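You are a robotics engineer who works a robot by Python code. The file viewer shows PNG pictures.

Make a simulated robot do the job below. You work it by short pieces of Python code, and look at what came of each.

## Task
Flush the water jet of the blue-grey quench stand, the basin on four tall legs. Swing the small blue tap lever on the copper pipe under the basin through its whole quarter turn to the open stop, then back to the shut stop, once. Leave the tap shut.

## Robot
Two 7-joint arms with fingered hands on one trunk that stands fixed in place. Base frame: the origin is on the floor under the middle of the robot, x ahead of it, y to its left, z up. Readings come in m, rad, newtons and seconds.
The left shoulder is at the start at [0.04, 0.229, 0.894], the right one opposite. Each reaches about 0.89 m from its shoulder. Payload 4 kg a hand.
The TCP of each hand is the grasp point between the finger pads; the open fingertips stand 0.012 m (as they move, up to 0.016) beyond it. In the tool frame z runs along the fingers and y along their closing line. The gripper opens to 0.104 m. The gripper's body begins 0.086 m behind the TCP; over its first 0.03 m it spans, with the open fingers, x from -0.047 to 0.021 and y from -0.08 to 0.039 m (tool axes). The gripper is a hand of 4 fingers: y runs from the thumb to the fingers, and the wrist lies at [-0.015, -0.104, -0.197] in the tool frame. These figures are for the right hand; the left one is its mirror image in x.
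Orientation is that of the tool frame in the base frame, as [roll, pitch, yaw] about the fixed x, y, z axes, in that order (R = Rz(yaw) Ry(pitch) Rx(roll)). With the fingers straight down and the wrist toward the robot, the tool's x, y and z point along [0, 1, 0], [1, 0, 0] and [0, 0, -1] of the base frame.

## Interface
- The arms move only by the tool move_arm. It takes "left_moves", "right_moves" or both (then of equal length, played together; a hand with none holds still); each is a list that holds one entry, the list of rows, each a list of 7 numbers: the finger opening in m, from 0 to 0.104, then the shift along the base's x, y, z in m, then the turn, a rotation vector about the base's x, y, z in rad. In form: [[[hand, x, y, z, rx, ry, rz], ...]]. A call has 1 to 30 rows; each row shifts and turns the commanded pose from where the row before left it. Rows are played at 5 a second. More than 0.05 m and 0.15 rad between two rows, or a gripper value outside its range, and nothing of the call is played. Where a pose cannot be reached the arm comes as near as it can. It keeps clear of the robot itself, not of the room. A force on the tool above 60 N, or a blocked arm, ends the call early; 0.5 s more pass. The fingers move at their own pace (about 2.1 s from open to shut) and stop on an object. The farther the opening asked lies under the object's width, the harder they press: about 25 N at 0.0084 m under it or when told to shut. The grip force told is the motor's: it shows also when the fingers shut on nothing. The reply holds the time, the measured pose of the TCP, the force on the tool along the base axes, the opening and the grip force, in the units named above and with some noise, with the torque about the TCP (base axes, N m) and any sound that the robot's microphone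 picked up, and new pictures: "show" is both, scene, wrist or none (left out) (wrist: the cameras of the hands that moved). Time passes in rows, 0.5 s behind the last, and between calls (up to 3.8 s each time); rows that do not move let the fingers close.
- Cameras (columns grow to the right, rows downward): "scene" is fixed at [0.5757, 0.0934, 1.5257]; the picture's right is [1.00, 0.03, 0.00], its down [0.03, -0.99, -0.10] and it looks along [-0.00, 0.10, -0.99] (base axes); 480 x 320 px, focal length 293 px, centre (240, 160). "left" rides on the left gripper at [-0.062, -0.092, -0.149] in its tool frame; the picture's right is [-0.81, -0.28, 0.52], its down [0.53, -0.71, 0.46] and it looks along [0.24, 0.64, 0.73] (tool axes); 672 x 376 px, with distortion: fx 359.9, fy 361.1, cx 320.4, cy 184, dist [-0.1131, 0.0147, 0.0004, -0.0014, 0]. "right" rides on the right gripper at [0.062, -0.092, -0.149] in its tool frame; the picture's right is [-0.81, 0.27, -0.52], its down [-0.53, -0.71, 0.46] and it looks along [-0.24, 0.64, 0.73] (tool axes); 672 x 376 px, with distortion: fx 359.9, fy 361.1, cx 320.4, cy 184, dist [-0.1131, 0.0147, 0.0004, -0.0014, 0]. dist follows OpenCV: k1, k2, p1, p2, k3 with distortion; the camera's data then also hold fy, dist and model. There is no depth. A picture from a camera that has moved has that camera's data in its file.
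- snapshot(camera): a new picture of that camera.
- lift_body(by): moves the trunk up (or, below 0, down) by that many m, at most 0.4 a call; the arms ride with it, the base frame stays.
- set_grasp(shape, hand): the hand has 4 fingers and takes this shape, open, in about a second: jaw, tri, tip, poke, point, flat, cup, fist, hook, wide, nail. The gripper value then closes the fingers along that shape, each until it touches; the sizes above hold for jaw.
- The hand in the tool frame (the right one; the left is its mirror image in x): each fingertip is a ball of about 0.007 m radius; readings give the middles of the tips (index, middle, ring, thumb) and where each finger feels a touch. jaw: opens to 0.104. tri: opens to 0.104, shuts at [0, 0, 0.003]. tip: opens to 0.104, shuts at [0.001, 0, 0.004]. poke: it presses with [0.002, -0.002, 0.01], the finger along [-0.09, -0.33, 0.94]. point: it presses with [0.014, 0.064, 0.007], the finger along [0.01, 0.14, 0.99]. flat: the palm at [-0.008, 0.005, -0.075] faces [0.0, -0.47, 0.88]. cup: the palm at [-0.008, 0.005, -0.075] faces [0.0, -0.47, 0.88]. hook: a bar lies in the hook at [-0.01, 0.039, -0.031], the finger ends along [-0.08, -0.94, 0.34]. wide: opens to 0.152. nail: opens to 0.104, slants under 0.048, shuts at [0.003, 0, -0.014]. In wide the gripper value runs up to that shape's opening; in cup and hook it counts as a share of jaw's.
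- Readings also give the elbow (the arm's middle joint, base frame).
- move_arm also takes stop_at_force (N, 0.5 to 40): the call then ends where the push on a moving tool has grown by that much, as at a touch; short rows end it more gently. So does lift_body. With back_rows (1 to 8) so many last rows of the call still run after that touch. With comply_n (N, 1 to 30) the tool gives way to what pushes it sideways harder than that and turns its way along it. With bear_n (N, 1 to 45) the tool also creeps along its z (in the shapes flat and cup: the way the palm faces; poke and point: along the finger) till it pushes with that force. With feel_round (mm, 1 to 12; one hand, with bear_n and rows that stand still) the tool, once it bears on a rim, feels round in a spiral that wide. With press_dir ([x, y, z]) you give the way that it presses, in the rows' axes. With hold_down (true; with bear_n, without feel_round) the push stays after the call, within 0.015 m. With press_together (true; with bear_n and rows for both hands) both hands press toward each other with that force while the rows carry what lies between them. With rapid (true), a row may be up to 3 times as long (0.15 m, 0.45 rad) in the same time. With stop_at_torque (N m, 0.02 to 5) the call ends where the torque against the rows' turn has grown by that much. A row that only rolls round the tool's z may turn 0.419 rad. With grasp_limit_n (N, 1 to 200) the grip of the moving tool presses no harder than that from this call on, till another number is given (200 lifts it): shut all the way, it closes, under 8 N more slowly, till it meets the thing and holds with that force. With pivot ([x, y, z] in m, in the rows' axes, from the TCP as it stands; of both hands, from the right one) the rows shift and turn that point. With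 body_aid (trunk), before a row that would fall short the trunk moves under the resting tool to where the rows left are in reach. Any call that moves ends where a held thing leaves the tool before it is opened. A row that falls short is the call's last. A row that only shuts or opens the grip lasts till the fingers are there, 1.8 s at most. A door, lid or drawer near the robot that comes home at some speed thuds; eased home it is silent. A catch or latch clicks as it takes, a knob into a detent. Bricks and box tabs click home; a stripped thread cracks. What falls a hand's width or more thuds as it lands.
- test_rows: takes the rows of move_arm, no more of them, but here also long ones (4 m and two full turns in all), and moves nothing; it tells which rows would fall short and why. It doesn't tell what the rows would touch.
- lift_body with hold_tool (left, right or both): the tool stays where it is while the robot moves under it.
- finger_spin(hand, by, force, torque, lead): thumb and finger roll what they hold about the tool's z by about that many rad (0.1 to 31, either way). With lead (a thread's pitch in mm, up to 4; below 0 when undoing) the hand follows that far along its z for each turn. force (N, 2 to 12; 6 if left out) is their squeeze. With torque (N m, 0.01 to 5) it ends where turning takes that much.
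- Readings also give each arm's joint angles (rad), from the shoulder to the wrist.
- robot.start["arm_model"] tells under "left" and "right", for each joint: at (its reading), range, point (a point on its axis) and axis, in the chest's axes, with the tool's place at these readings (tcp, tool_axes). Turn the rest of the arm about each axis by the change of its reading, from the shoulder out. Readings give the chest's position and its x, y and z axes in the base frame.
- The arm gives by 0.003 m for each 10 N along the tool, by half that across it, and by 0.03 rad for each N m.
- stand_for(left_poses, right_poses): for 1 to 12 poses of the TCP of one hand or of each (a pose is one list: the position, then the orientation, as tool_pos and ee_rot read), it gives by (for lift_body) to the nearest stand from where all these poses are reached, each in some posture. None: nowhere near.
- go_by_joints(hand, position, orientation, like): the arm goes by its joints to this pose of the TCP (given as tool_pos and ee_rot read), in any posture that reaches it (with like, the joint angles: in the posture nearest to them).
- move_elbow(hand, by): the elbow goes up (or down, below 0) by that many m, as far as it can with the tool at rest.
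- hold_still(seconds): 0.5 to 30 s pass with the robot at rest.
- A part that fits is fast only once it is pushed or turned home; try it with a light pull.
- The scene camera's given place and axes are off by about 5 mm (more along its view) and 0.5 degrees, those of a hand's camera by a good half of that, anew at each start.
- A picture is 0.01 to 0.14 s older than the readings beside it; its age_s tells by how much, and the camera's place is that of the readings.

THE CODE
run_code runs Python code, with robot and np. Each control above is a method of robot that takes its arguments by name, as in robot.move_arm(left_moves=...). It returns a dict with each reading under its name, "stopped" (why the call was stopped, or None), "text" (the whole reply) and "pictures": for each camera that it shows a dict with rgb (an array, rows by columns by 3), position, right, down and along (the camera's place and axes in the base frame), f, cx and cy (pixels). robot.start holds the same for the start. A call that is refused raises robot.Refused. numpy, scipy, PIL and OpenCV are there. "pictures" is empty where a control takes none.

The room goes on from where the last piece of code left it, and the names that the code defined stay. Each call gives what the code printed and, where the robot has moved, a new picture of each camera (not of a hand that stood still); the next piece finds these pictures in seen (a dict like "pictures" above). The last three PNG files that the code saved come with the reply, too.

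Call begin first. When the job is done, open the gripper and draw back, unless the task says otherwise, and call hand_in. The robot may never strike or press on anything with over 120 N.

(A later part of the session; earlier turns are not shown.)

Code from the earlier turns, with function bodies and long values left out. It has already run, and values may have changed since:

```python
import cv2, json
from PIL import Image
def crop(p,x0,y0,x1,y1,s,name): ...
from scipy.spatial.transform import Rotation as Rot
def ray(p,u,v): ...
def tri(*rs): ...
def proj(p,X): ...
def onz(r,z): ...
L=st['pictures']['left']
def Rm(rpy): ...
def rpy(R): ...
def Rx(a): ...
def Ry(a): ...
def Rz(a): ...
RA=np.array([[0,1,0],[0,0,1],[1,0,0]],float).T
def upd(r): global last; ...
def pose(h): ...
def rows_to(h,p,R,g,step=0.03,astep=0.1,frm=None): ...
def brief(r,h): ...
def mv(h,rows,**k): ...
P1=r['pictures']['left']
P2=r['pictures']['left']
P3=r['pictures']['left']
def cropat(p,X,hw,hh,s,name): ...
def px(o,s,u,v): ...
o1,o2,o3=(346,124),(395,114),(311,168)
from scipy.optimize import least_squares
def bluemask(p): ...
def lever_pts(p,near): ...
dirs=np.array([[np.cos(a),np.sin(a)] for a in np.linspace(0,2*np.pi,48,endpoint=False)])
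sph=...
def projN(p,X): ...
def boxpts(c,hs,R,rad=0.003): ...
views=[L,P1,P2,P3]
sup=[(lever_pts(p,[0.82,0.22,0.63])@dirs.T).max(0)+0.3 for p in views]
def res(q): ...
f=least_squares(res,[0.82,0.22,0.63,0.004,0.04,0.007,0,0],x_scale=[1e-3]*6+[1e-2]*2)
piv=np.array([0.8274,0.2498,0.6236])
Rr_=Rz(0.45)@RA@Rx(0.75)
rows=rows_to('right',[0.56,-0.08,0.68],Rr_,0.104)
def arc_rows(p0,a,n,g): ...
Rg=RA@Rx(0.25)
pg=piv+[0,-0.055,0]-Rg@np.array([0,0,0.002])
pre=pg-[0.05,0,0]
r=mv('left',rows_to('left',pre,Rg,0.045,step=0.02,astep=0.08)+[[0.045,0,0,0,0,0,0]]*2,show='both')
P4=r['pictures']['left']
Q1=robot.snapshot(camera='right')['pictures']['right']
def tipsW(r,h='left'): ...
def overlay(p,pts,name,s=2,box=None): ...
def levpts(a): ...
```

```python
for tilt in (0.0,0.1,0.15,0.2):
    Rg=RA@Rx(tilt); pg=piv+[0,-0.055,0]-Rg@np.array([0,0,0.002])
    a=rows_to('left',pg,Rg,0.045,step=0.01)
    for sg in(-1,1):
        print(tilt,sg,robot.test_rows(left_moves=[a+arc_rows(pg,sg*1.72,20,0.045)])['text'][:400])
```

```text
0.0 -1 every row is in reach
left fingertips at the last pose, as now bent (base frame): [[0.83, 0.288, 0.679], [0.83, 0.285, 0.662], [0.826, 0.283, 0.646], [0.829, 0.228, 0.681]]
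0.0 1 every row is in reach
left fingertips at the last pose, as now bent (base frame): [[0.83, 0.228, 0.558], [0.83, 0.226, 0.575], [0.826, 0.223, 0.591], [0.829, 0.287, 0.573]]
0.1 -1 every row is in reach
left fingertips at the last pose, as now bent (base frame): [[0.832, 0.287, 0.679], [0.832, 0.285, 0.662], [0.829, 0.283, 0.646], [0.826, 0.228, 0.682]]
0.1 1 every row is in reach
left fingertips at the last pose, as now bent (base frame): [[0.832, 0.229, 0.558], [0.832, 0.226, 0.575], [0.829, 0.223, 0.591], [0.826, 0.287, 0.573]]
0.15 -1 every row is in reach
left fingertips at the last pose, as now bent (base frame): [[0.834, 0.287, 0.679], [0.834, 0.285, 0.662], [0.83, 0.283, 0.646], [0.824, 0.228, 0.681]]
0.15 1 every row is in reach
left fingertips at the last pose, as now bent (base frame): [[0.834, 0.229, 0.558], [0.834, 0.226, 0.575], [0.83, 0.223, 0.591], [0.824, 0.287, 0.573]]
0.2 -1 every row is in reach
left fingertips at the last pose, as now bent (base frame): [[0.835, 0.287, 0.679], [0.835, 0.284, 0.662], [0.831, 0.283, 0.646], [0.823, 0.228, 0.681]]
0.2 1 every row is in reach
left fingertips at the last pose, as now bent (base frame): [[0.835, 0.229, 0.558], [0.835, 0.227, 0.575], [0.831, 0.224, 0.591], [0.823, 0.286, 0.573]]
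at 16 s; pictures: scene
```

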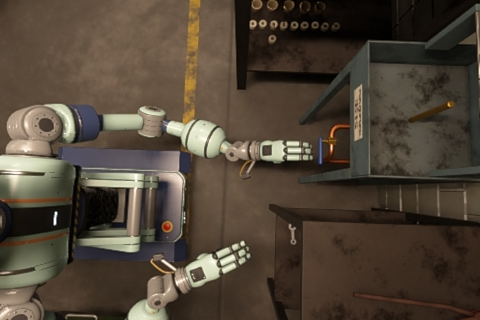

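```python
Rg=RA@Rx(0.1); pg=piv+[-0.0015,-0.055,0.0005]
r=mv('left',rows_to('left',pg-[0.03,0,0],Rg,0.04,step=0.01,astep=0.04))
r=mv('left',rows_to('left',pg,Rg,0.04,step=0.005)+[[0.04,0,0,0,0,0,0]]*2,stop_at_force=5,show='wrist')
print(r['text']);print(tipsW(r))
P5=r['pictures']['left']
Q=robot.snapshot(camera='right')['pictures']['right']
overlay(P5,levpts(0)+list(tipsW(r)),'a.png',s=5,box=(pg,110,90))
overlay(Q,levpts(0)+list(tipsW(r)),'b.png',s=8,box=(pg,70,50))
```

```text
t 17.0 stop None pos [0.7953, 0.1939, 0.6249] rot [1.671, -0.004, 1.568] F [0.1, 0.2, -0.5] T [-0.01, 0.0, -0.02] w 0.039 gf 0.0
t 19.7 stop None pos [0.8257, 0.1955, 0.6213] rot [1.672, 0.003, 1.57] F [0.1, 0.9, -0.4] T [0.0, 0.02, -0.01] w 0.0391 gf 0.1
time: 19.7
left_tool_pos: [0.8257, 0.1955, 0.6213]
left_ee_rot: [1.672, 0.003, 1.57]
left_wrist_force: [0.1, 0.9, -0.4]
left_mean force: [0.12, 0.13, 0.04]
left_ft_torque: [0.0, 0.02, -0.01]
left_gripper_width: 0.0391
left_grip_force: 0.1
left_shape: jaw
left_fingertips: [[-0.0064, 0.0273, 0.004], [0.0114, 0.0267, 0.0042], [0.0271, 0.0281, -0.0001], [0.0002, -0.0285, 0.0032]]
left_joint angles: [0.86, 0.26, -0.754, 0.867, -1.988, -0.714, 2.602]
left_elbow: [0.3131, 0.2962, 0.5911]
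right_tool_pos: [0.5583, -0.0802, 0.679]
right_ee_rot: [2.318, 0.001, 2.023]
right_wrist_force: [-0.7, 0.5, 0.8]
right_mean force: [0.07, 0.17, 0.02]
right_ft_torque: [-0.01, -0.03, 0.02]
right_gripper_width: 0.1038
right_grip_force: 0.0
right_shape: jaw
right_fingertips: [[0.0058, 0.0586, 0.0029], [-0.0111, 0.059, 0.0042], [-0.0277, 0.0595, 0.0002], [0.0003, -0.0593, 0.0026]]
right_joint angles: [0.89, 0.838, -0.981, 2.295, 0.077, -0.908, 1.079]
right_elbow: [0.2462, -0.4708, 0.6519]
left joints allow a turn about the tool's z of: [2.443, -5.585]
trunk travel left (down, up): [0.0, 0.507]
chest position: [0.0104, 0.0003, 0.7966]
chest axes: [[0.9999, 0.0, -0.0136], [0.0, 1.0, 0.0], [0.0136, 0.0, 0.9999]]
[[0.8324 0.1892 0.6481]
 [0.8326 0.207  0.6474]
 [0.8285 0.2227 0.6492]
 [0.826  0.1956 0.5926]]
at 20 s; pictures: scene, left, a.png, b.png
```

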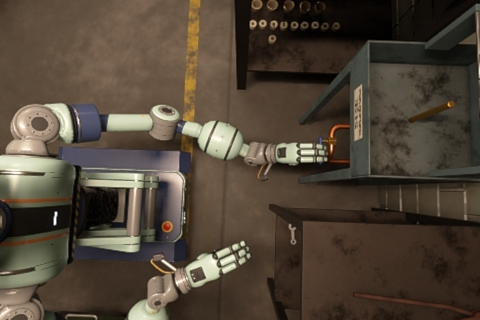

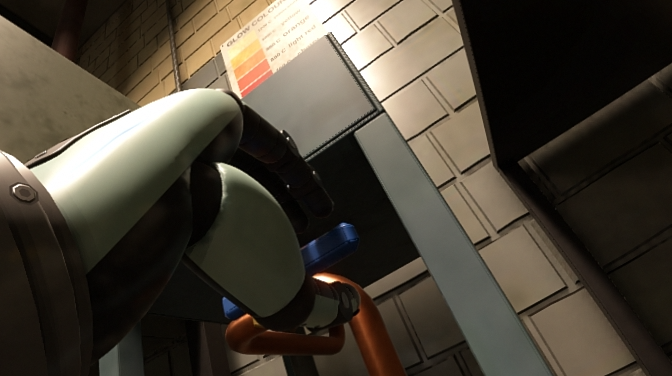

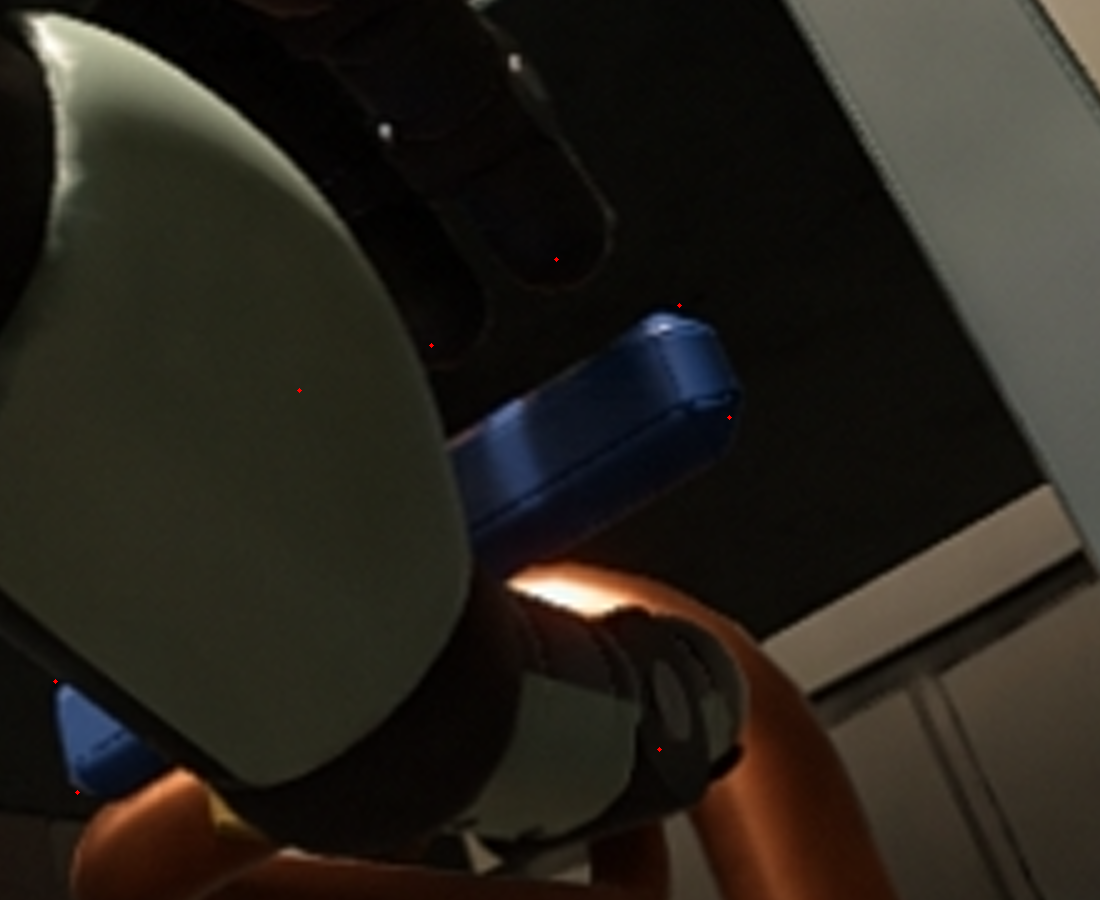

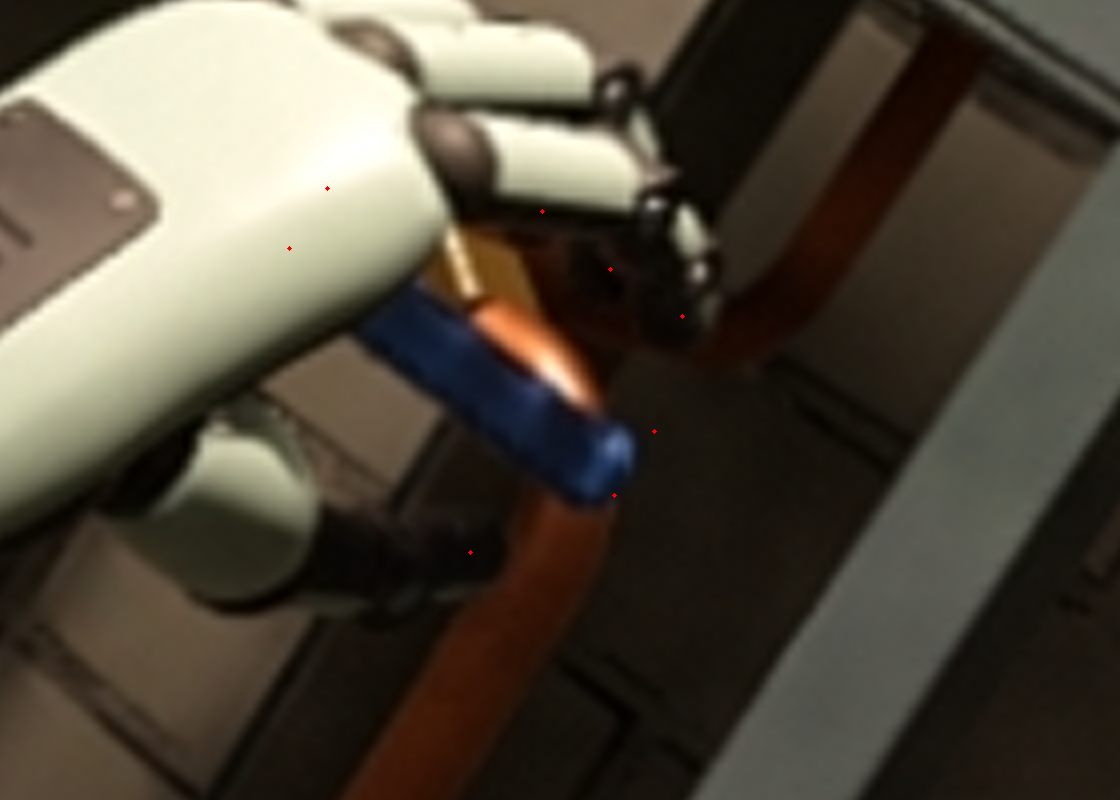

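```python
def still(g,n): return [[g,0,0,0,0,0,0]]*n
r=mv('left',[[0.025,-0.0005,0,0.0025,0,0,0]]+still(0.025,3))
print(r['left_mean force'] if 'left_mean force' in r else '',tipsW(r))
r=mv('left',still(0.0,6),grasp_limit_n=7,show='wrist')
print(r['text']);print(tipsW(r))
def look(r,a=0):
    P=r['pictures']['left'] if 'left' in r['pictures'] else robot.snapshot(camera='left')['pictures']['left']
    Q=robot.snapshot(camera='right')['pictures']['right']
    c=piv+Rx(a)@np.array([0,-0.04,0])
    overlay(P,levpts(a)+list(tipsW(r)),'a.png',s=5,box=(c,110,90))
    overlay(Q,levpts(a)+list(tipsW(r)),'b.png',s=8,box=(c,70,50))
    return P,Q
P,Q=look(r)
```

```text
t 20.9 stop None pos [0.8262, 0.1949, 0.6239] rot [1.674, 0.004, 1.57] F [1.1, -0.4, -1.8] T [-0.02, -0.03, 0.0] w 0.0249 gf 0.0
[0.17, -0.19, -1.2] [[0.8301 0.1892 0.6386]
 [0.8306 0.2055 0.6401]
 [0.8283 0.2215 0.6396]
 [0.8258 0.1943 0.6119]]
t 23.2 stop None pos [0.8255, 0.1944, 0.6252] rot [1.67, 0.002, 1.569] F [-0.2, 0.1, 0.6] T [0.02, 0.0, -0.03] w 0.0148 gf 7.2
time: 23.2
left_tool_pos: [0.8255, 0.1944, 0.6252]
left_ee_rot: [1.67, 0.002, 1.569]
left_wrist_force: [-0.2, 0.1, 0.6]
left_mean force: [-0.04, -0.03, 0.29]
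left_ft_torque: [0.02, 0.0, -0.03]
left_gripper_width: 0.0148
left_grip_force: 7.2
left_shape: jaw
left_fingertips: [[-0.0059, 0.0143, 0.0026], [0.0114, 0.0113, 0.0055], [0.0272, 0.0118, 0.0001], [-0.0001, -0.0147, 0.002]]
left_touch: [[-0.0062, 0.0071, 0.0025], [0.0097, 0.0063, 0.0041], [0.0273, 0.0051, 0.0008], [0.0001, -0.0092, 0.0021]]
left_joint angles: [0.86, 0.264, -0.75, 0.88, -1.983, -0.705, 2.592]
left_elbow: [0.3114, 0.2973, 0.5942]
right_tool_pos: [0.5582, -0.0802, 0.6791]
right_ee_rot: [2.318, 0.002, 2.022]
right_wrist_force: [0.0, 0.3, 0.9]
right_mean force: [0.05, 0.15, 0.04]
right_ft_torque: [0.01, 0.0, -0.04]
right_gripper_width: 0.1038
right_grip_force: 0.0
right_shape: jaw
right_fingertips: [[0.0058, 0.0586, 0.0029], [-0.0111, 0.059, 0.0042], [-0.0277, 0.0595, 0.0002], [0.0003, -0.0593, 0.0026]]
right_joint angles: [0.89, 0.838, -0.981, 2.295, 0.077, -0.908, 1.079]
right_elbow: [0.2462, -0.4708, 0.6519]
left joints allow a turn about the tool's z of: [2.443, -5.585]
trunk travel left (down, up): [0.0, 0.507]
chest position: [0.0103, 0.0004, 0.7966]
chest axes: [[0.9999, 0.0, -0.0135], [0.0, 1.0, 0.0], [0.0135, 0.0, 0.9999]]
[[0.8295 0.1885 0.6392]
 [0.8321 0.2058 0.6359]
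 [0.8268 0.2216 0.6369]
 [0.826  0.1943 0.6104]]
at 23 s; pictures: scene, left, a.png, b.png
```

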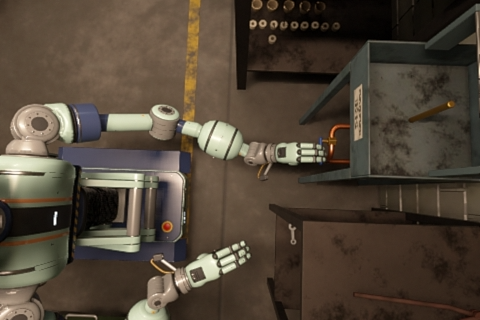

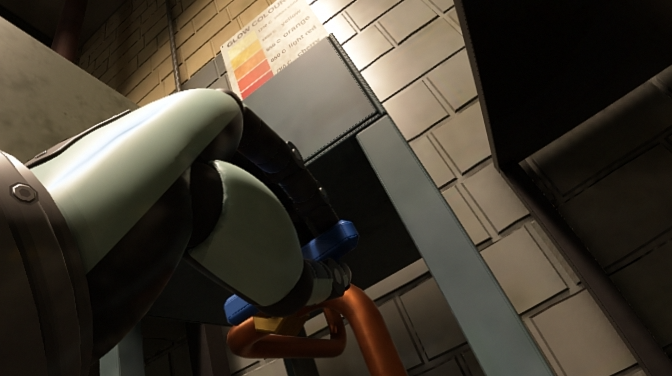

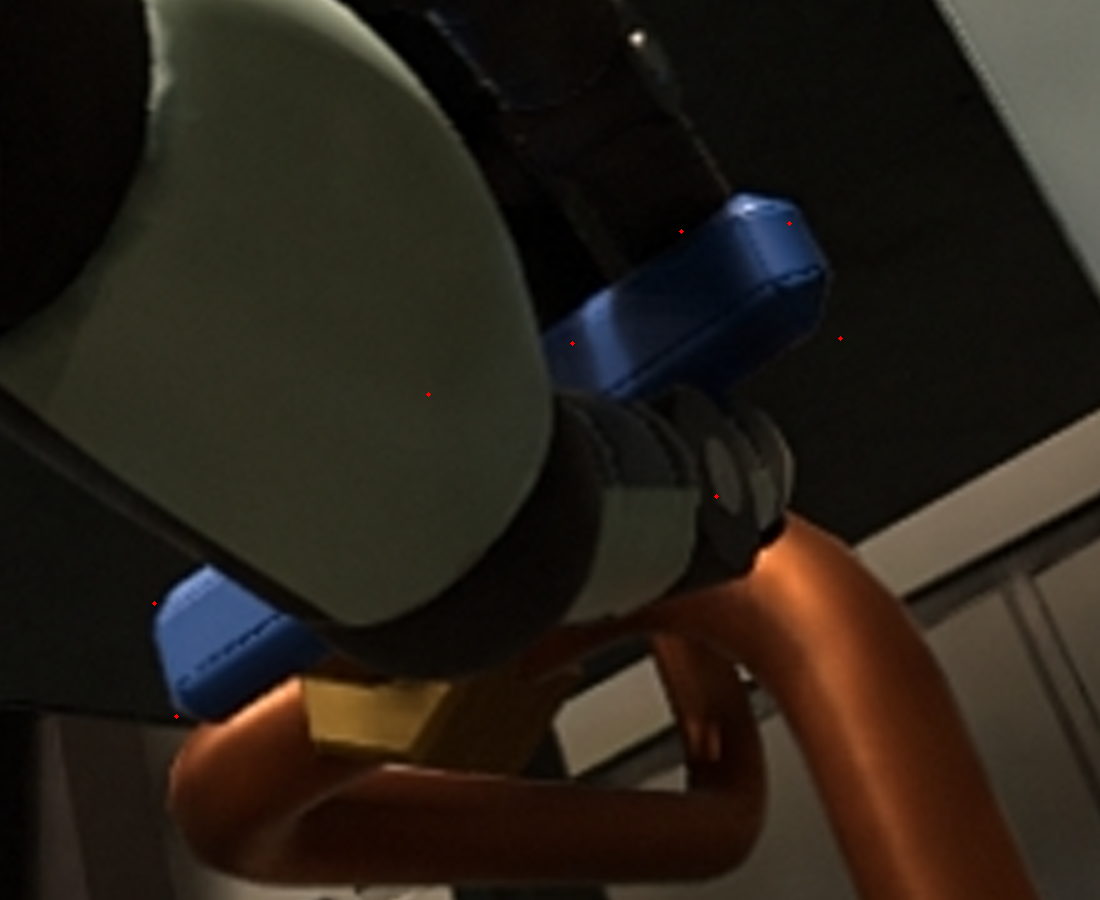

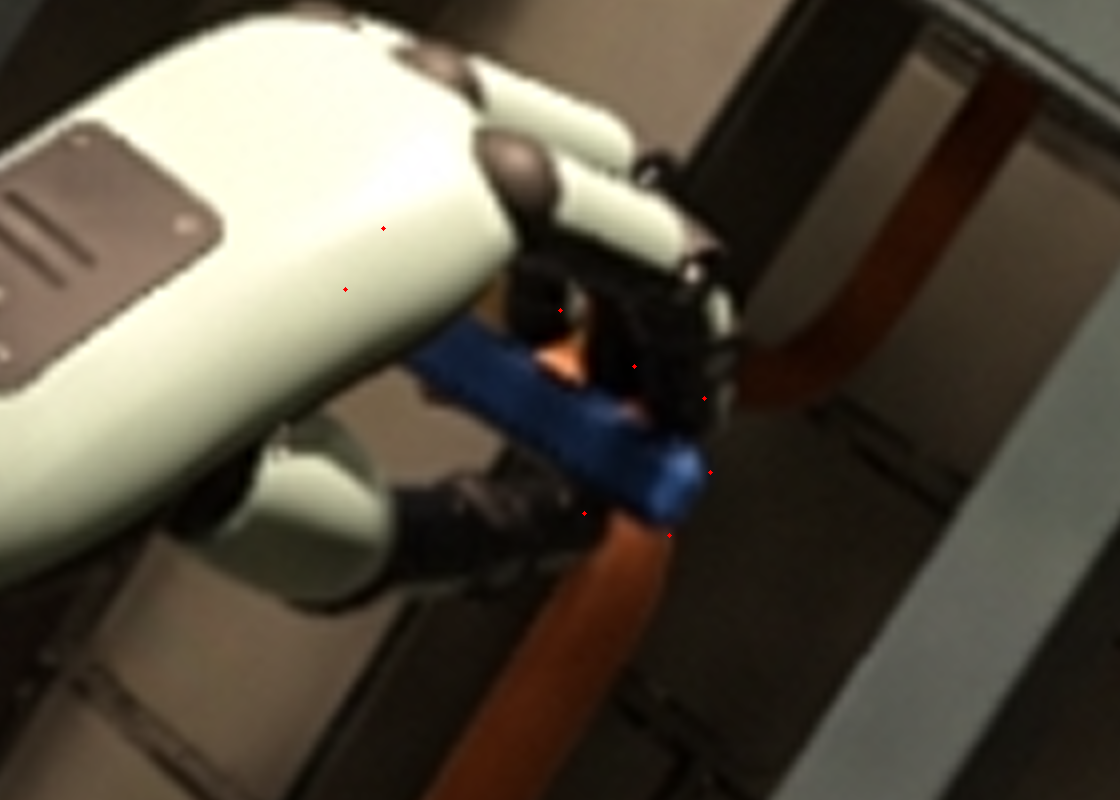

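```python
p_g,R_g=pose('left')
log=[]
def ang(r):
    R=Rm(r['left_ee_rot']);return Rot.from_matrix(R@R_g.T).as_rotvec()[0]
def rep(r):
    p=np.array(r['left_tool_pos']);d=p-piv;d[0]=0;er=d/np.linalg.norm(d);et=np.cross([1,0,0],er)
    F=np.array(r.get('left_mean force',r['left_wrist_force']));T=np.array(r['left_ft_torque'])
    print('hand ang %.1f deg, pos ang %.1f, r %.4f, Fr %.2f Ft(+ = toward shut) %.2f Fx %.2f, Tx %.3f'%(-np.degrees(ang(r)),np.degrees(np.arctan2(d[2],-d[1])),np.linalg.norm(d),F@er,F@et,F[0],T[0]),'touch',r.get('left_touch'),[l for l in r['text'].split('\n') if 'sound' in l.lower() or 'hear' in l.lower()])
def turn(a,n,hold=3,**k):
    p,_=pose('left')
    r=mv('left',arc_rows(p,a,n,0.0)+still(0.0,hold),**k);rep(r);return r
r=mv('left',still(0.0,3),grasp_limit_n=12);rep(r)
r=turn(-0.24,6,stop_at_force=6,show='both')
P,Q=look(r,ang(r))
```

```text
t 23.9 stop None pos [0.8258, 0.1943, 0.6251] rot [1.67, 0.002, 1.567] F [0.4, 1.1, 0.6] T [0.11, 0.0, -0.01] w 0.0147 gf 12.0
hand ang -0.0 deg, pos ang 1.5, r 0.0555, Fr -0.24 Ft(+ = toward shut) -0.76 Fx -0.26, Tx 0.110 touch [[-0.0069, 0.0078, 0.003], [0.0109, 0.0063, 0.0023], [0.0273, 0.0044, 0.0], [-0.0009, -0.0088, 0.002]] []
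t 25.9 stop None pos [0.8262, 0.1977, 0.6378] rot [1.669, 0.238, 1.571] F [-1.1, 0.6, -0.6] T [0.08, -0.01, -0.01] w 0.0144 gf 12.5
hand ang 13.5 deg, pos ang 15.2, r 0.0540, Fr -0.90 Ft(+ = toward shut) 0.34 Fx -1.28, Tx 0.080 touch [[-0.0064, 0.0075, 0.0028], [0.0106, 0.0059, 0.0031], [0.0275, 0.0043, 0.0003], [0.0001, -0.0092, 0.0022]] []
at 26 s; pictures: scene, left, a.png, b.png
```

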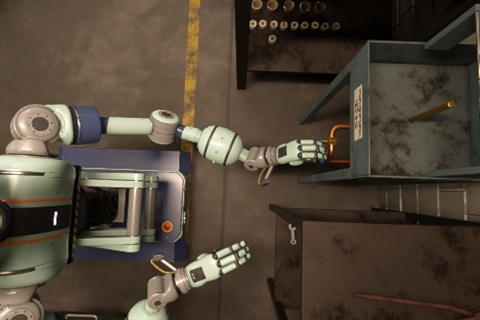

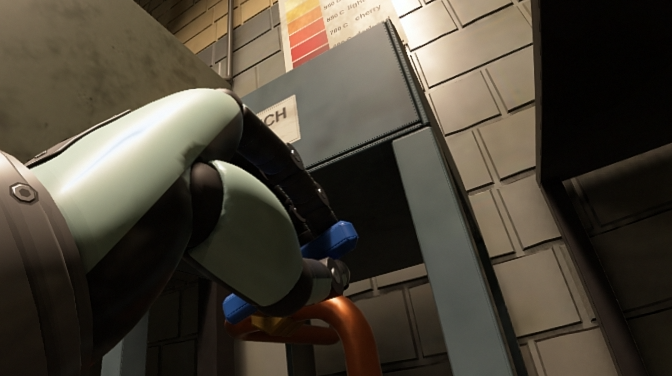

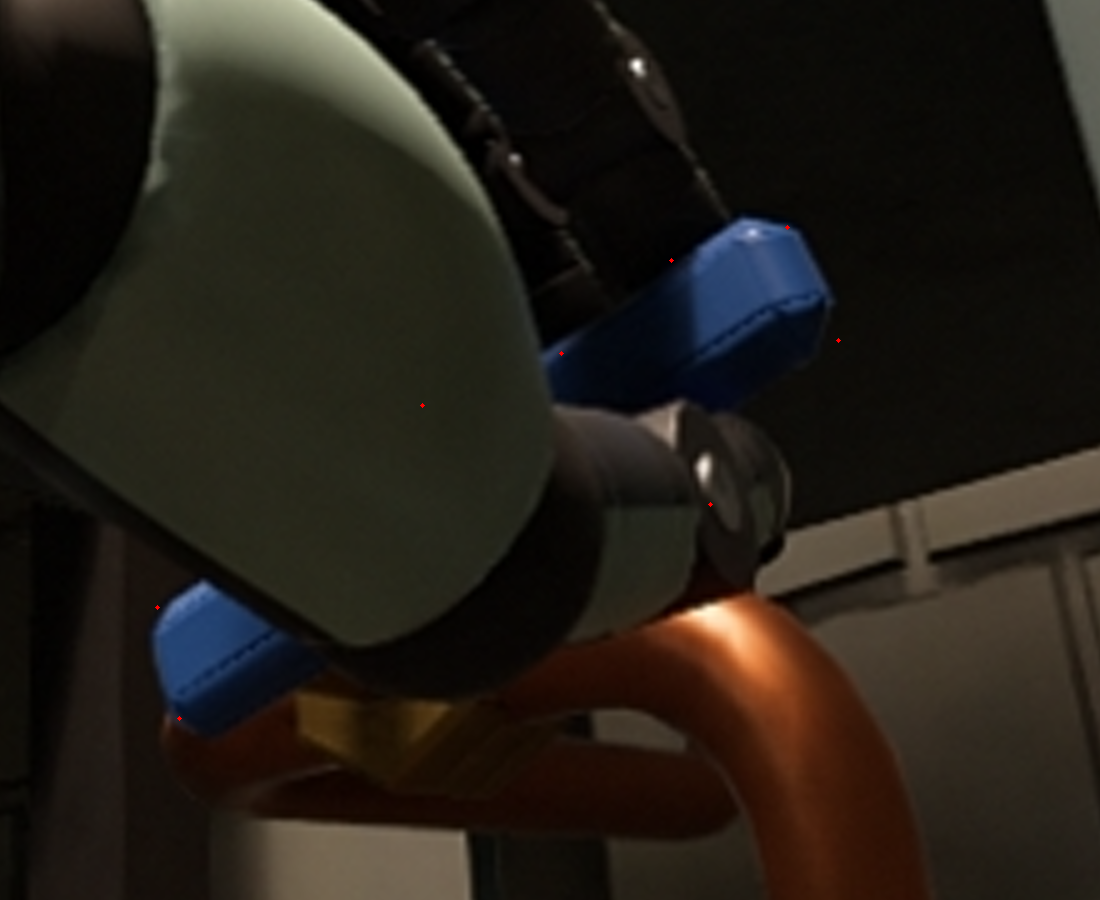

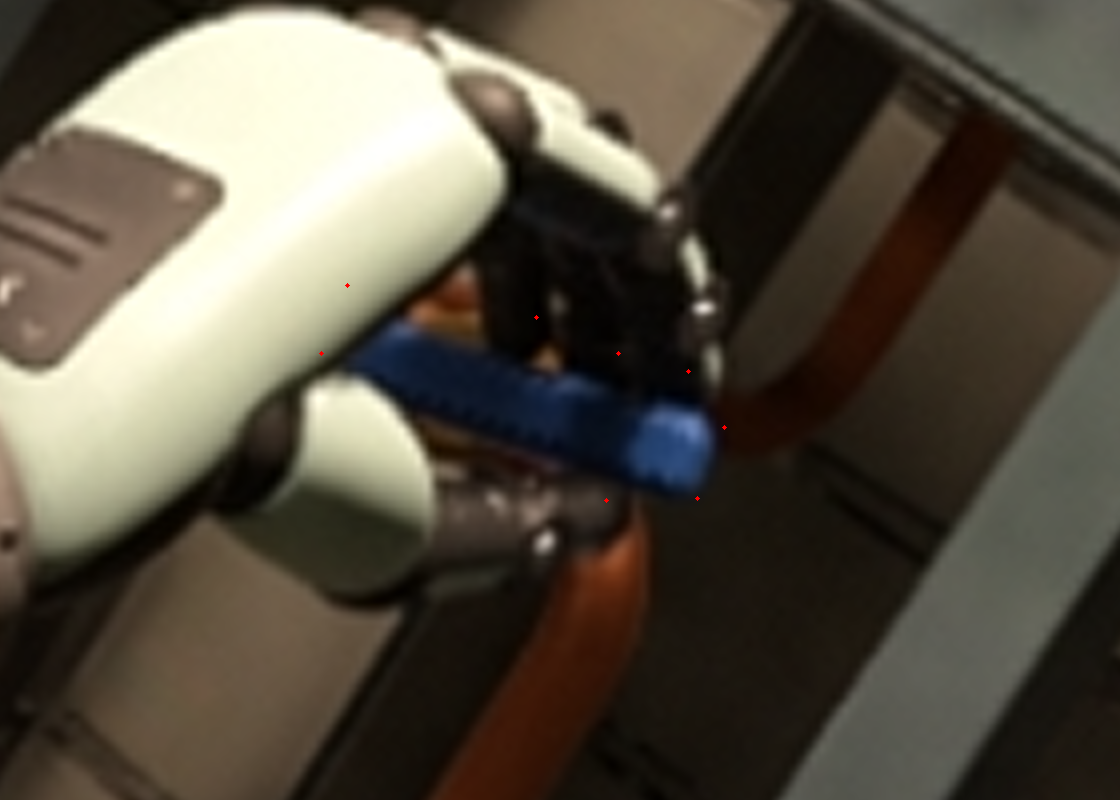

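```python
for k in range(3):
    r=turn(-0.385,8,stop_at_force=6,show='both' if k==2 else 'none')
    F=np.array(r.get('left_mean force',r['left_wrist_force']))
    if r['stopped'] or np.linalg.norm(F)>6: break
P,Q=look(r,ang(r))
print(r['text'])
```

```text
t 28.3 stop None pos [0.8255, 0.207, 0.6553] rot [1.67, 0.628, 1.57] F [-0.6, 2.6, -2.5] T [0.11, 0.0, -0.01] w 0.0131 gf 11.6
hand ang 35.9 deg, pos ang 36.5, r 0.0533, Fr -3.87 Ft(+ = toward shut) 0.53 Fx -1.06, Tx 0.110 touch [[-0.0073, 0.0072, 0.0024], [0.0109, 0.0057, 0.0028], [0.0276, 0.0051, 0.0003], [0.0, -0.0107, 0.0022]] []
t 30.7 stop None pos [0.8255, 0.2223, 0.6683] rot [1.675, 1.006, 1.576] F [-0.1, 3.1, -3.1] T [0.13, 0.01, -0.02] w 0.0125 gf 12.5
hand ang 57.5 deg, pos ang 58.4, r 0.0525, Fr -4.10 Ft(+ = toward shut) 0.05 Fx -0.27, Tx 0.130 touch [[-0.0065, 0.007, 0.0031], [0.0114, 0.0076, 0.003], [0.0272, 0.0065, 0.0005], [-0.0001, -0.0086, 0.0019]] []
t 33.1 stop None pos [0.8274, 0.241, 0.6763] rot [1.706, 1.39, 1.609] F [0.3, 1.5, -4.6] T [0.2, 0.02, -0.01] w 0.0129 gf 11.9
hand ang 79.5 deg, pos ang 80.5, r 0.0534, Fr -4.53 Ft(+ = toward shut) -1.55 Fx 0.26, Tx 0.200 touch [[-0.0057, 0.0061, 0.0027], [0.0106, 0.0071, 0.0031], [0.0282, 0.007, 0.0008], [0.0004, -0.0097, 0.0023]] []
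time: 33.1
left_tool_pos: [0.8274, 0.241, 0.6763]
left_ee_rot: [1.706, 1.39, 1.609]
left_wrist_force: [0.3, 1.5, -4.6]
left_mean force: [0.26, 2.27, -4.21]
left_ft_torque: [0.2, 0.02, -0.01]
left_gripper_width: 0.0129
left_grip_force: 11.9
left_shape: jaw
left_fingertips: [[-0.0058, 0.012, 0.0028], [0.0113, 0.0112, 0.0045], [0.0275, 0.0114, 0.0004], [0.0002, -0.015, 0.0029]]
left_touch: [[-0.0057, 0.0061, 0.0027], [0.0106, 0.0071, 0.0031], [0.0282, 0.007, 0.0008], [0.0004, -0.0097, 0.0023]]
left_joint angles: [0.806, -0.012, -0.211, 1.121, -1.201, -0.766, 2.601]
left_elbow: [0.3105, 0.2145, 0.577]
right_tool_pos: [0.5586, -0.08, 0.6786]
right_ee_rot: [2.318, 0.001, 2.023]
right_wrist_force: [-0.1, -0.1, 0.4]
right_mean force: [-0.09, -0.1, 0.12]
right_ft_torque: [0.01, 0.02, 0.01]
right_gripper_width: 0.1038
right_grip_force: 0.1
right_shape: jaw
right_fingertips: [[0.0058, 0.0586, 0.0029], [-0.0111, 0.059, 0.0042], [-0.0277, 0.0595, 0.0002], [0.0003, -0.0593, 0.0026]]
right_joint angles: [0.894, 0.838, -0.981, 2.295, 0.08, -0.909, 1.077]
right_elbow: [0.2441, -0.4679, 0.6537]
left joints allow a turn about the tool's z of: [3.84, -4.014]
trunk travel left (down, up): [0.0, 0.507]
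chest position: [0.0112, -0.0003, 0.7954]
chest axes: [[0.9999, 0.0, -0.0143], [0.0, 1.0, -0.0003], [0.0143, 0.0003, 0.9999]]
at 33 s; pictures: scene, left, a.png, b.png
```

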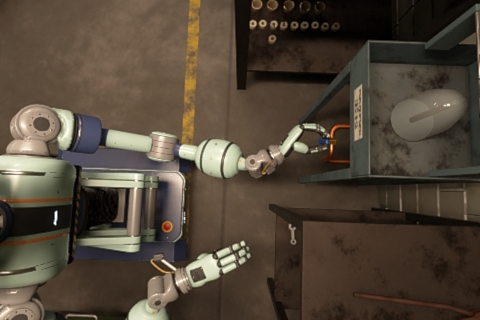

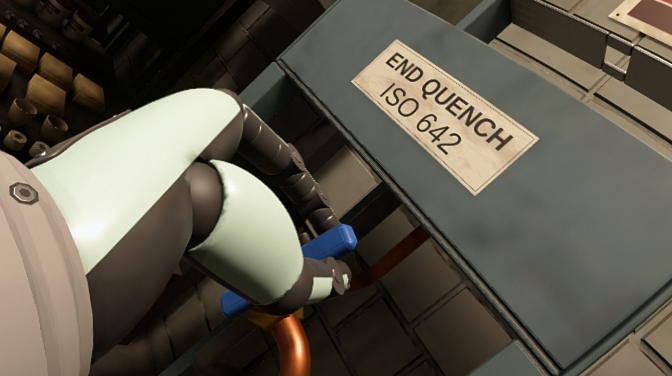

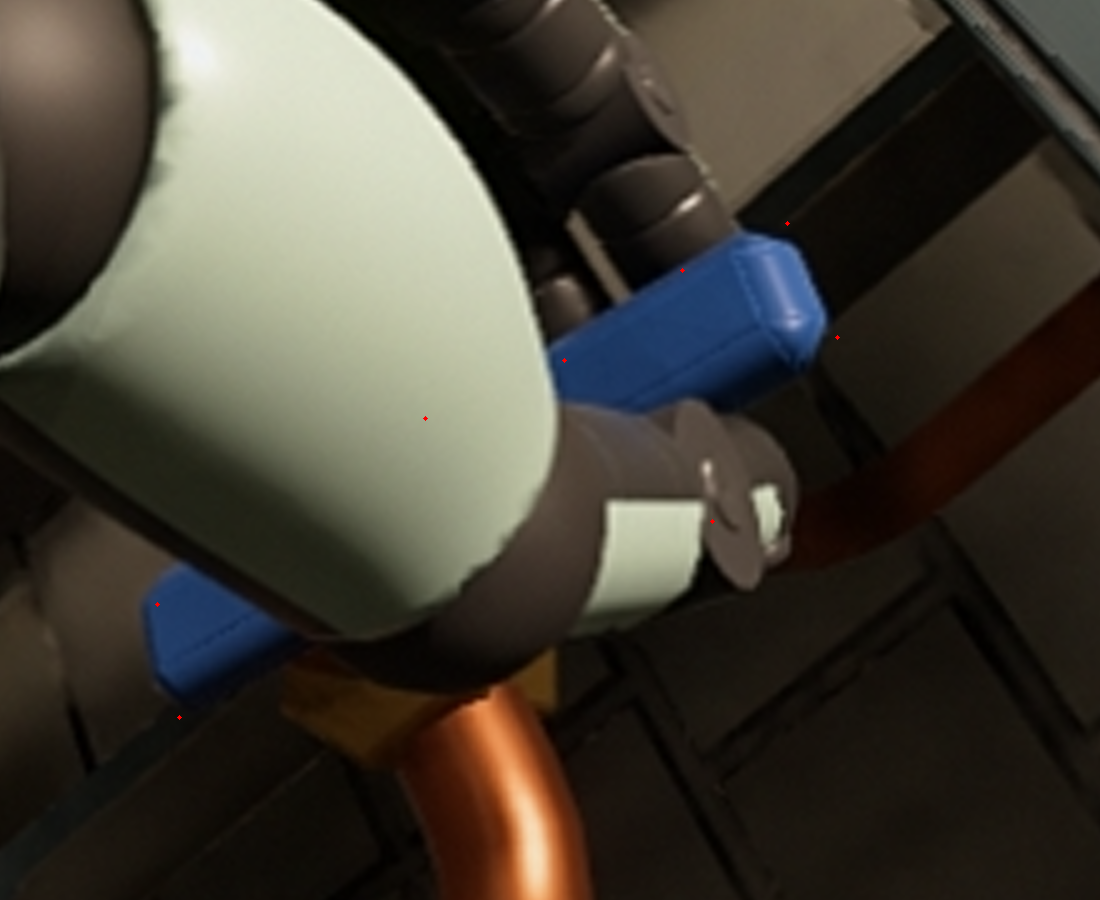

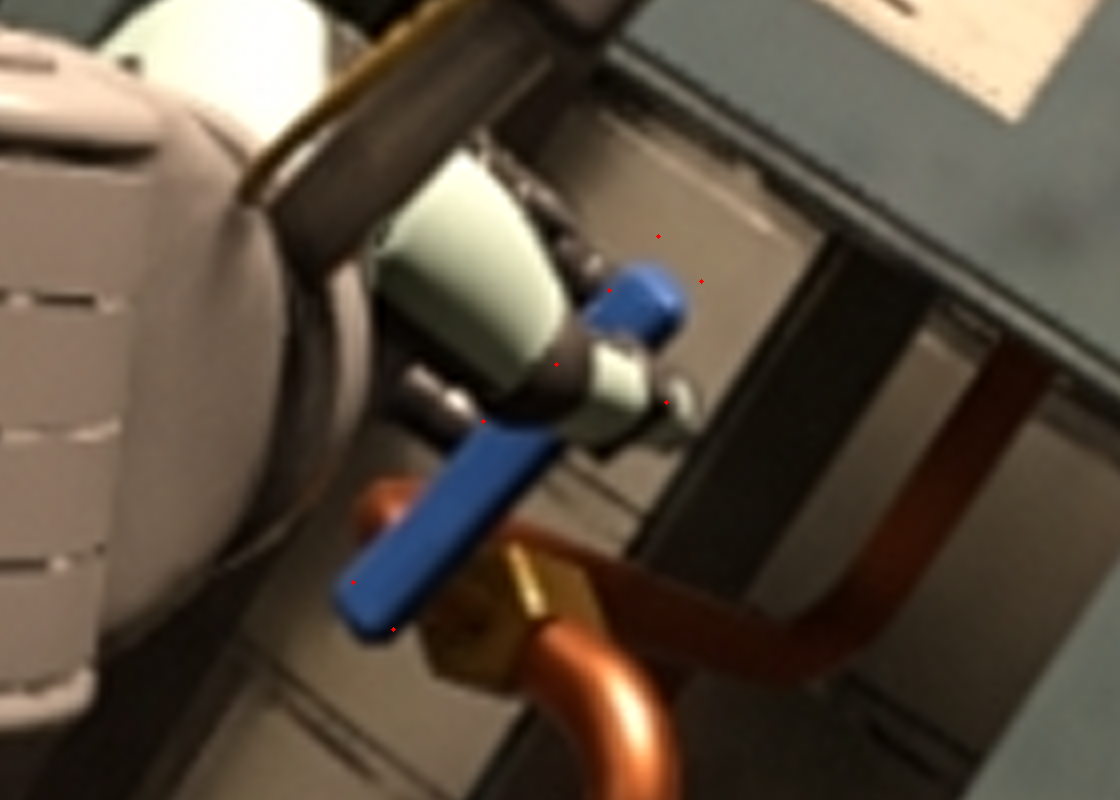

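```python
def ft(r):
    p=np.array(r['left_tool_pos']);d=p-piv;d[0]=0;er=d/np.linalg.norm(d);et=np.cross([1,0,0],er)
    F=np.array(r.get('left_mean force',r['left_wrist_force']))
    return F@et, F@et*np.linalg.norm(d)+r['left_ft_torque'][0]
r=mv('left',[[0.0,0,0.0001,-0.0006,0,0,0]])
for k in range(7):
    r=turn(-0.05,2,stop_at_force=5)
    f,tq=ft(r);print('   Ft %.2f torque about stem %.3f'%(f,tq))
    if r['stopped'] or tq>0.40: break
P,Q=look(r,-np.pi/2)
Sopen=robot.snapshot(camera='scene')['pictures']['scene']
```

```text
t 33.4 stop None pos [0.8274, 0.2411, 0.6763] rot [1.706, 1.39, 1.606] F [0.9, 1.9, -3.9] T [0.22, 0.02, 0.02] w 0.0129 gf 12.3
t 34.6 stop None pos [0.8259, 0.2433, 0.6757] rot [1.711, 1.441, 1.613] F [0.5, 2.0, -3.6] T [0.19, 0.0, 0.02] w 0.0134 gf 12.6
hand ang 82.5 deg, pos ang 82.9, r 0.0525, Fr -4.46 Ft(+ = toward shut) -1.02 Fx 0.24, Tx 0.190 touch [[-0.0063, 0.0072, 0.0029], [0.0108, 0.0073, 0.0032], [0.0283, 0.0067, 0.0007], [-0.0013, -0.009, 0.002]] []
   Ft -1.02 torque about stem 0.137
t 35.8 stop None pos [0.8267, 0.2449, 0.676] rot [1.725, 1.491, 1.628] F [0.8, 3.0, -4.9] T [0.22, 0.03, 0.01] w 0.0131 gf 12.1
hand ang 85.3 deg, pos ang 84.7, r 0.0526, Fr -4.25 Ft(+ = toward shut) -2.20 Fx 0.51, Tx 0.220 touch [[-0.0065, 0.0066, 0.0029], [0.0109, 0.0065, 0.0028], [0.0287, 0.0075, 0.0013], [-0.0002, -0.0093, 0.0015]] []
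   Ft -2.20 torque about stem 0.104
t 37.0 stop None pos [0.8273, 0.2477, 0.6774] rot [1.656, 1.542, 1.561] F [-0.6, 1.4, -4.6] T [0.2, 0.02, 0.02] w 0.0124 gf 11.5
hand ang 88.2 deg, pos ang 87.8, r 0.0538, Fr -4.27 Ft(+ = toward shut) -1.12 Fx -1.71, Tx 0.200 touch [[-0.0055, 0.0068, 0.0023], [0.0114, 0.0068, 0.0022], [0.0264, 0.0066, 0.0008], [0.0005, -0.0088, 0.001]] []
   Ft -1.12 torque about stem 0.139
t 38.2 stop None pos [0.8274, 0.25, 0.6768] rot [-1.591, 1.553, -1.689] F [-1.4, 2.5, -2.4] T [0.25, 0.02, -0.01] w 0.0124 gf 12.0
hand ang 90.9 deg, pos ang 90.2, r 0.0532, Fr -3.25 Ft(+ = toward shut) -1.44 Fx -2.31, Tx 0.250 touch [[-0.006, 0.0078, 0.0013], [0.0111, 0.0064, 0.0019], [0.0268, 0.0064, 0.0008], [0.0, -0.0092, 0.0026]] []
   Ft -1.44 torque about stem 0.173
t 39.6 stop None pos [0.8262, 0.2515, 0.6759] rot [-1.495, 1.497, -1.597] F [0.1, -1.8, -3.5] T [0.17, -0.02, -0.02] w 0.0125 gf 12.4
hand ang 94.1 deg, pos ang 91.9, r 0.0523, Fr -3.24 Ft(+ = toward shut) 2.22 Fx 0.01, Tx 0.170 touch [[-0.0059, 0.0064, 0.0022], [0.0118, 0.0068, 0.0021], [0.0267, 0.0081, 0.0009], [0.0005, -0.01, 0.002]] []
   Ft 2.22 torque about stem 0.286
t 41.0 stop None pos [0.8264, 0.2533, 0.6773] rot [-1.459, 1.453, -1.562] F [0.0, -4.8, -3.7] T [0.21, -0.02, -0.03] w 0.0135 gf 11.4
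hand ang 96.6 deg, pos ang 93.7, r 0.0538, Fr -3.15 Ft(+ = toward shut) 4.94 Fx -0.27, Tx 0.210 touch [[-0.0044, 0.0039, 0.0032], [0.0119, 0.0053, 0.002], [0.0277, 0.0082, 0.0013], [0.0, -0.0106, 0.002]] []
   Ft 4.94 torque about stem 0.476
at 41 s; pictures: scene, left, a.png, b.png
```

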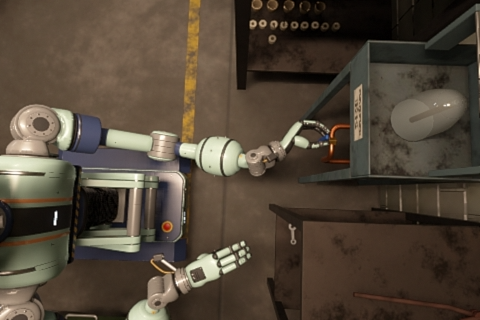

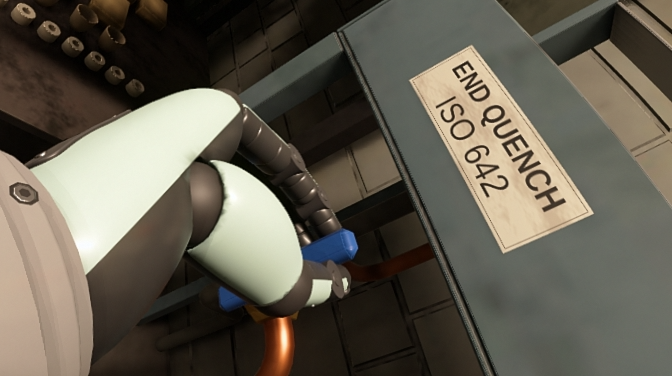

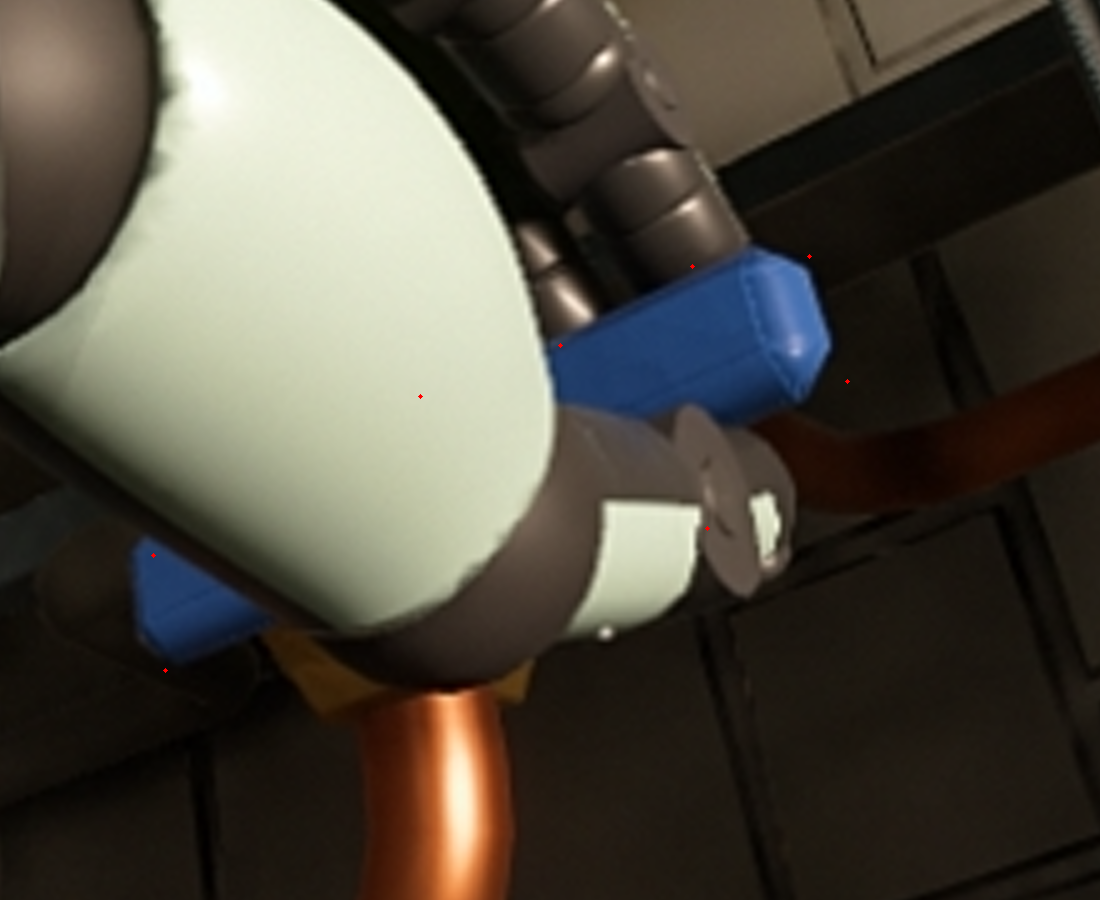

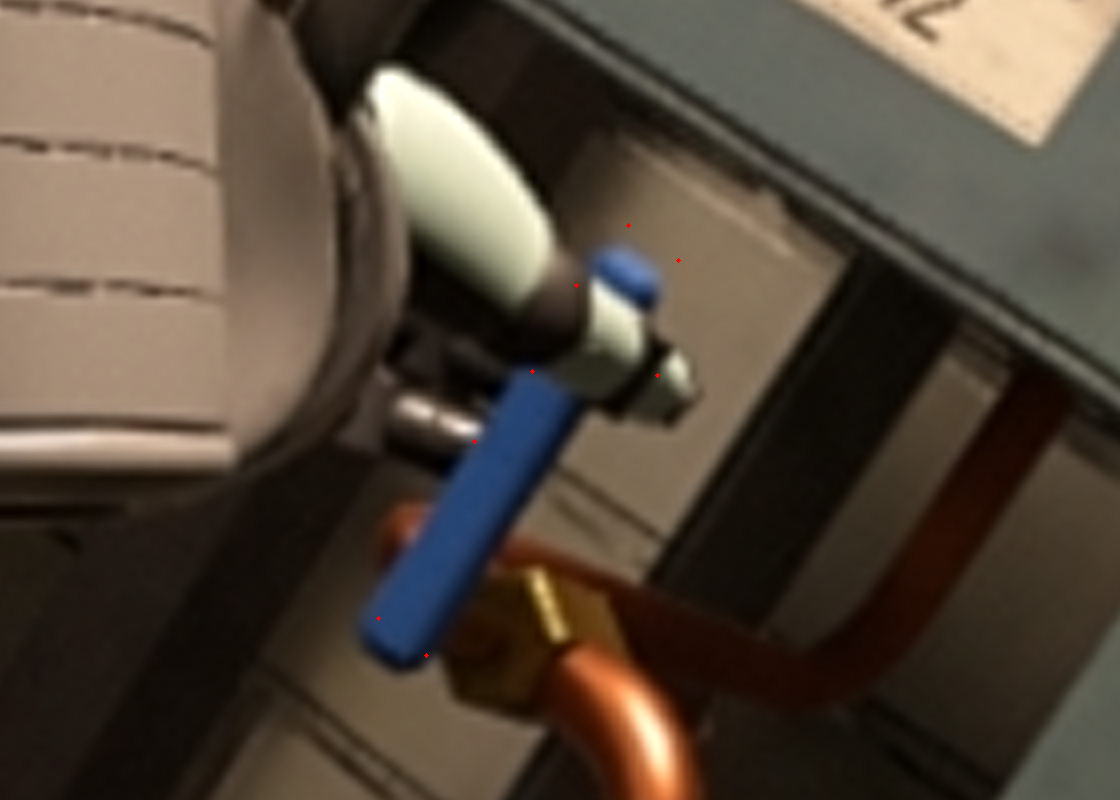

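```python
r=turn(0.12,3,hold=2)
for k in range(4):
    r=turn(0.35,7,hold=2,stop_at_force=7,show='both' if k==3 else 'none')
    F=np.array(r.get('left_mean force',r['left_wrist_force']))
    print('   ',ft(r))
    if r['stopped'] or np.linalg.norm(F)>8: break
P,Q=look(r,ang(r))
```

```text
t 42.1 stop None pos [0.8283, 0.2512, 0.6757] rot [-2.78, 1.564, -2.882] F [2.0, 1.5, -2.6] T [0.19, -0.05, -0.06] w 0.0139 gf 11.9
hand ang 90.0 deg, pos ang 91.5, r 0.0521, Fr -3.75 Ft(+ = toward shut) -1.26 Fx 2.58, Tx 0.190 touch [[-0.0054, 0.007, 0.0022], [0.0116, 0.007, 0.0019], [0.0266, 0.0075, 0.001], [-0.0017, -0.0082, 0.0024]] []
t 44.2 stop None pos [0.8277, 0.2322, 0.6743] rot [1.682, 1.225, 1.585] F [6.5, 3.4, -0.1] T [0.07, -0.05, -0.03] w 0.015 gf 12.3
hand ang 70.1 deg, pos ang 70.9, r 0.0537, Fr -2.36 Ft(+ = toward shut) -3.26 Fx 4.56, Tx 0.070 touch [[-0.0057, 0.0089, 0.0018], [0.011, 0.0083, 0.0025], [0.0264, 0.0073, 0.001], [-0.0002, -0.008, 0.0013]] []
    (np.float64(-3.256673029740155), np.float64(-0.10477899999999987))
t 46.1 stop None pos [0.8286, 0.2177, 0.6663] rot [1.672, 0.881, 1.574] F [4.0, 2.9, 0.1] T [0.0, 0.01, -0.02] w 0.0149 gf 11.7
hand ang 50.4 deg, pos ang 53.1, r 0.0534, Fr -1.70 Ft(+ = toward shut) -2.39 Fx 5.08, Tx 0.000 touch [[-0.0057, 0.0098, 0.0008], [0.0109, 0.009, 0.0008], [0.0272, 0.0069, 0.0001], [0.0006, -0.0069, 0.0006]] []
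    (np.float64(-2.3900958342411105), np.float64(-0.12767899999999988))
t 48.1 stop None pos [0.8294, 0.2035, 0.6532] rot [1.667, 0.525, 1.568] F [5.6, 1.2, 1.6] T [0.02, 0.08, -0.07] w 0.0147 gf 12.0
hand ang 30.0 deg, pos ang 32.6, r 0.0550, Fr -0.68 Ft(+ = toward shut) -2.04 Fx 5.70, Tx 0.020 touch [[-0.0064, 0.0105, 0.0001], [0.0121, 0.0083, 0.0006], [0.0269, 0.0064, 0.0008], [0.0006, -0.0071, 0.0013]] []
    (np.float64(-2.036952855519583), np.float64(-0.09193699999999995))
t 50.2 stop None pos [0.8279, 0.1945, 0.6357] rot [1.669, 0.18, 1.568] F [6.7, -0.2, 2.4] T [0.04, 0.07, -0.07] w 0.0136 gf 11.7
hand ang 10.2 deg, pos ang 12.3, r 0.0566, Fr 0.28 Ft(+ = toward shut) -2.21 Fx 6.08, Tx 0.040 touch [[-0.0076, 0.0092, 0.0015], [0.0116, 0.0081, 0.0003], [0.027, 0.0063, -0.0014], [-0.0005, -0.0068, 0.002]] []
    (np.float64(-2.2114423635962552), np.float64(-0.08518599999999996))
at 50 s; pictures: scene, left, a.png, b.png
```

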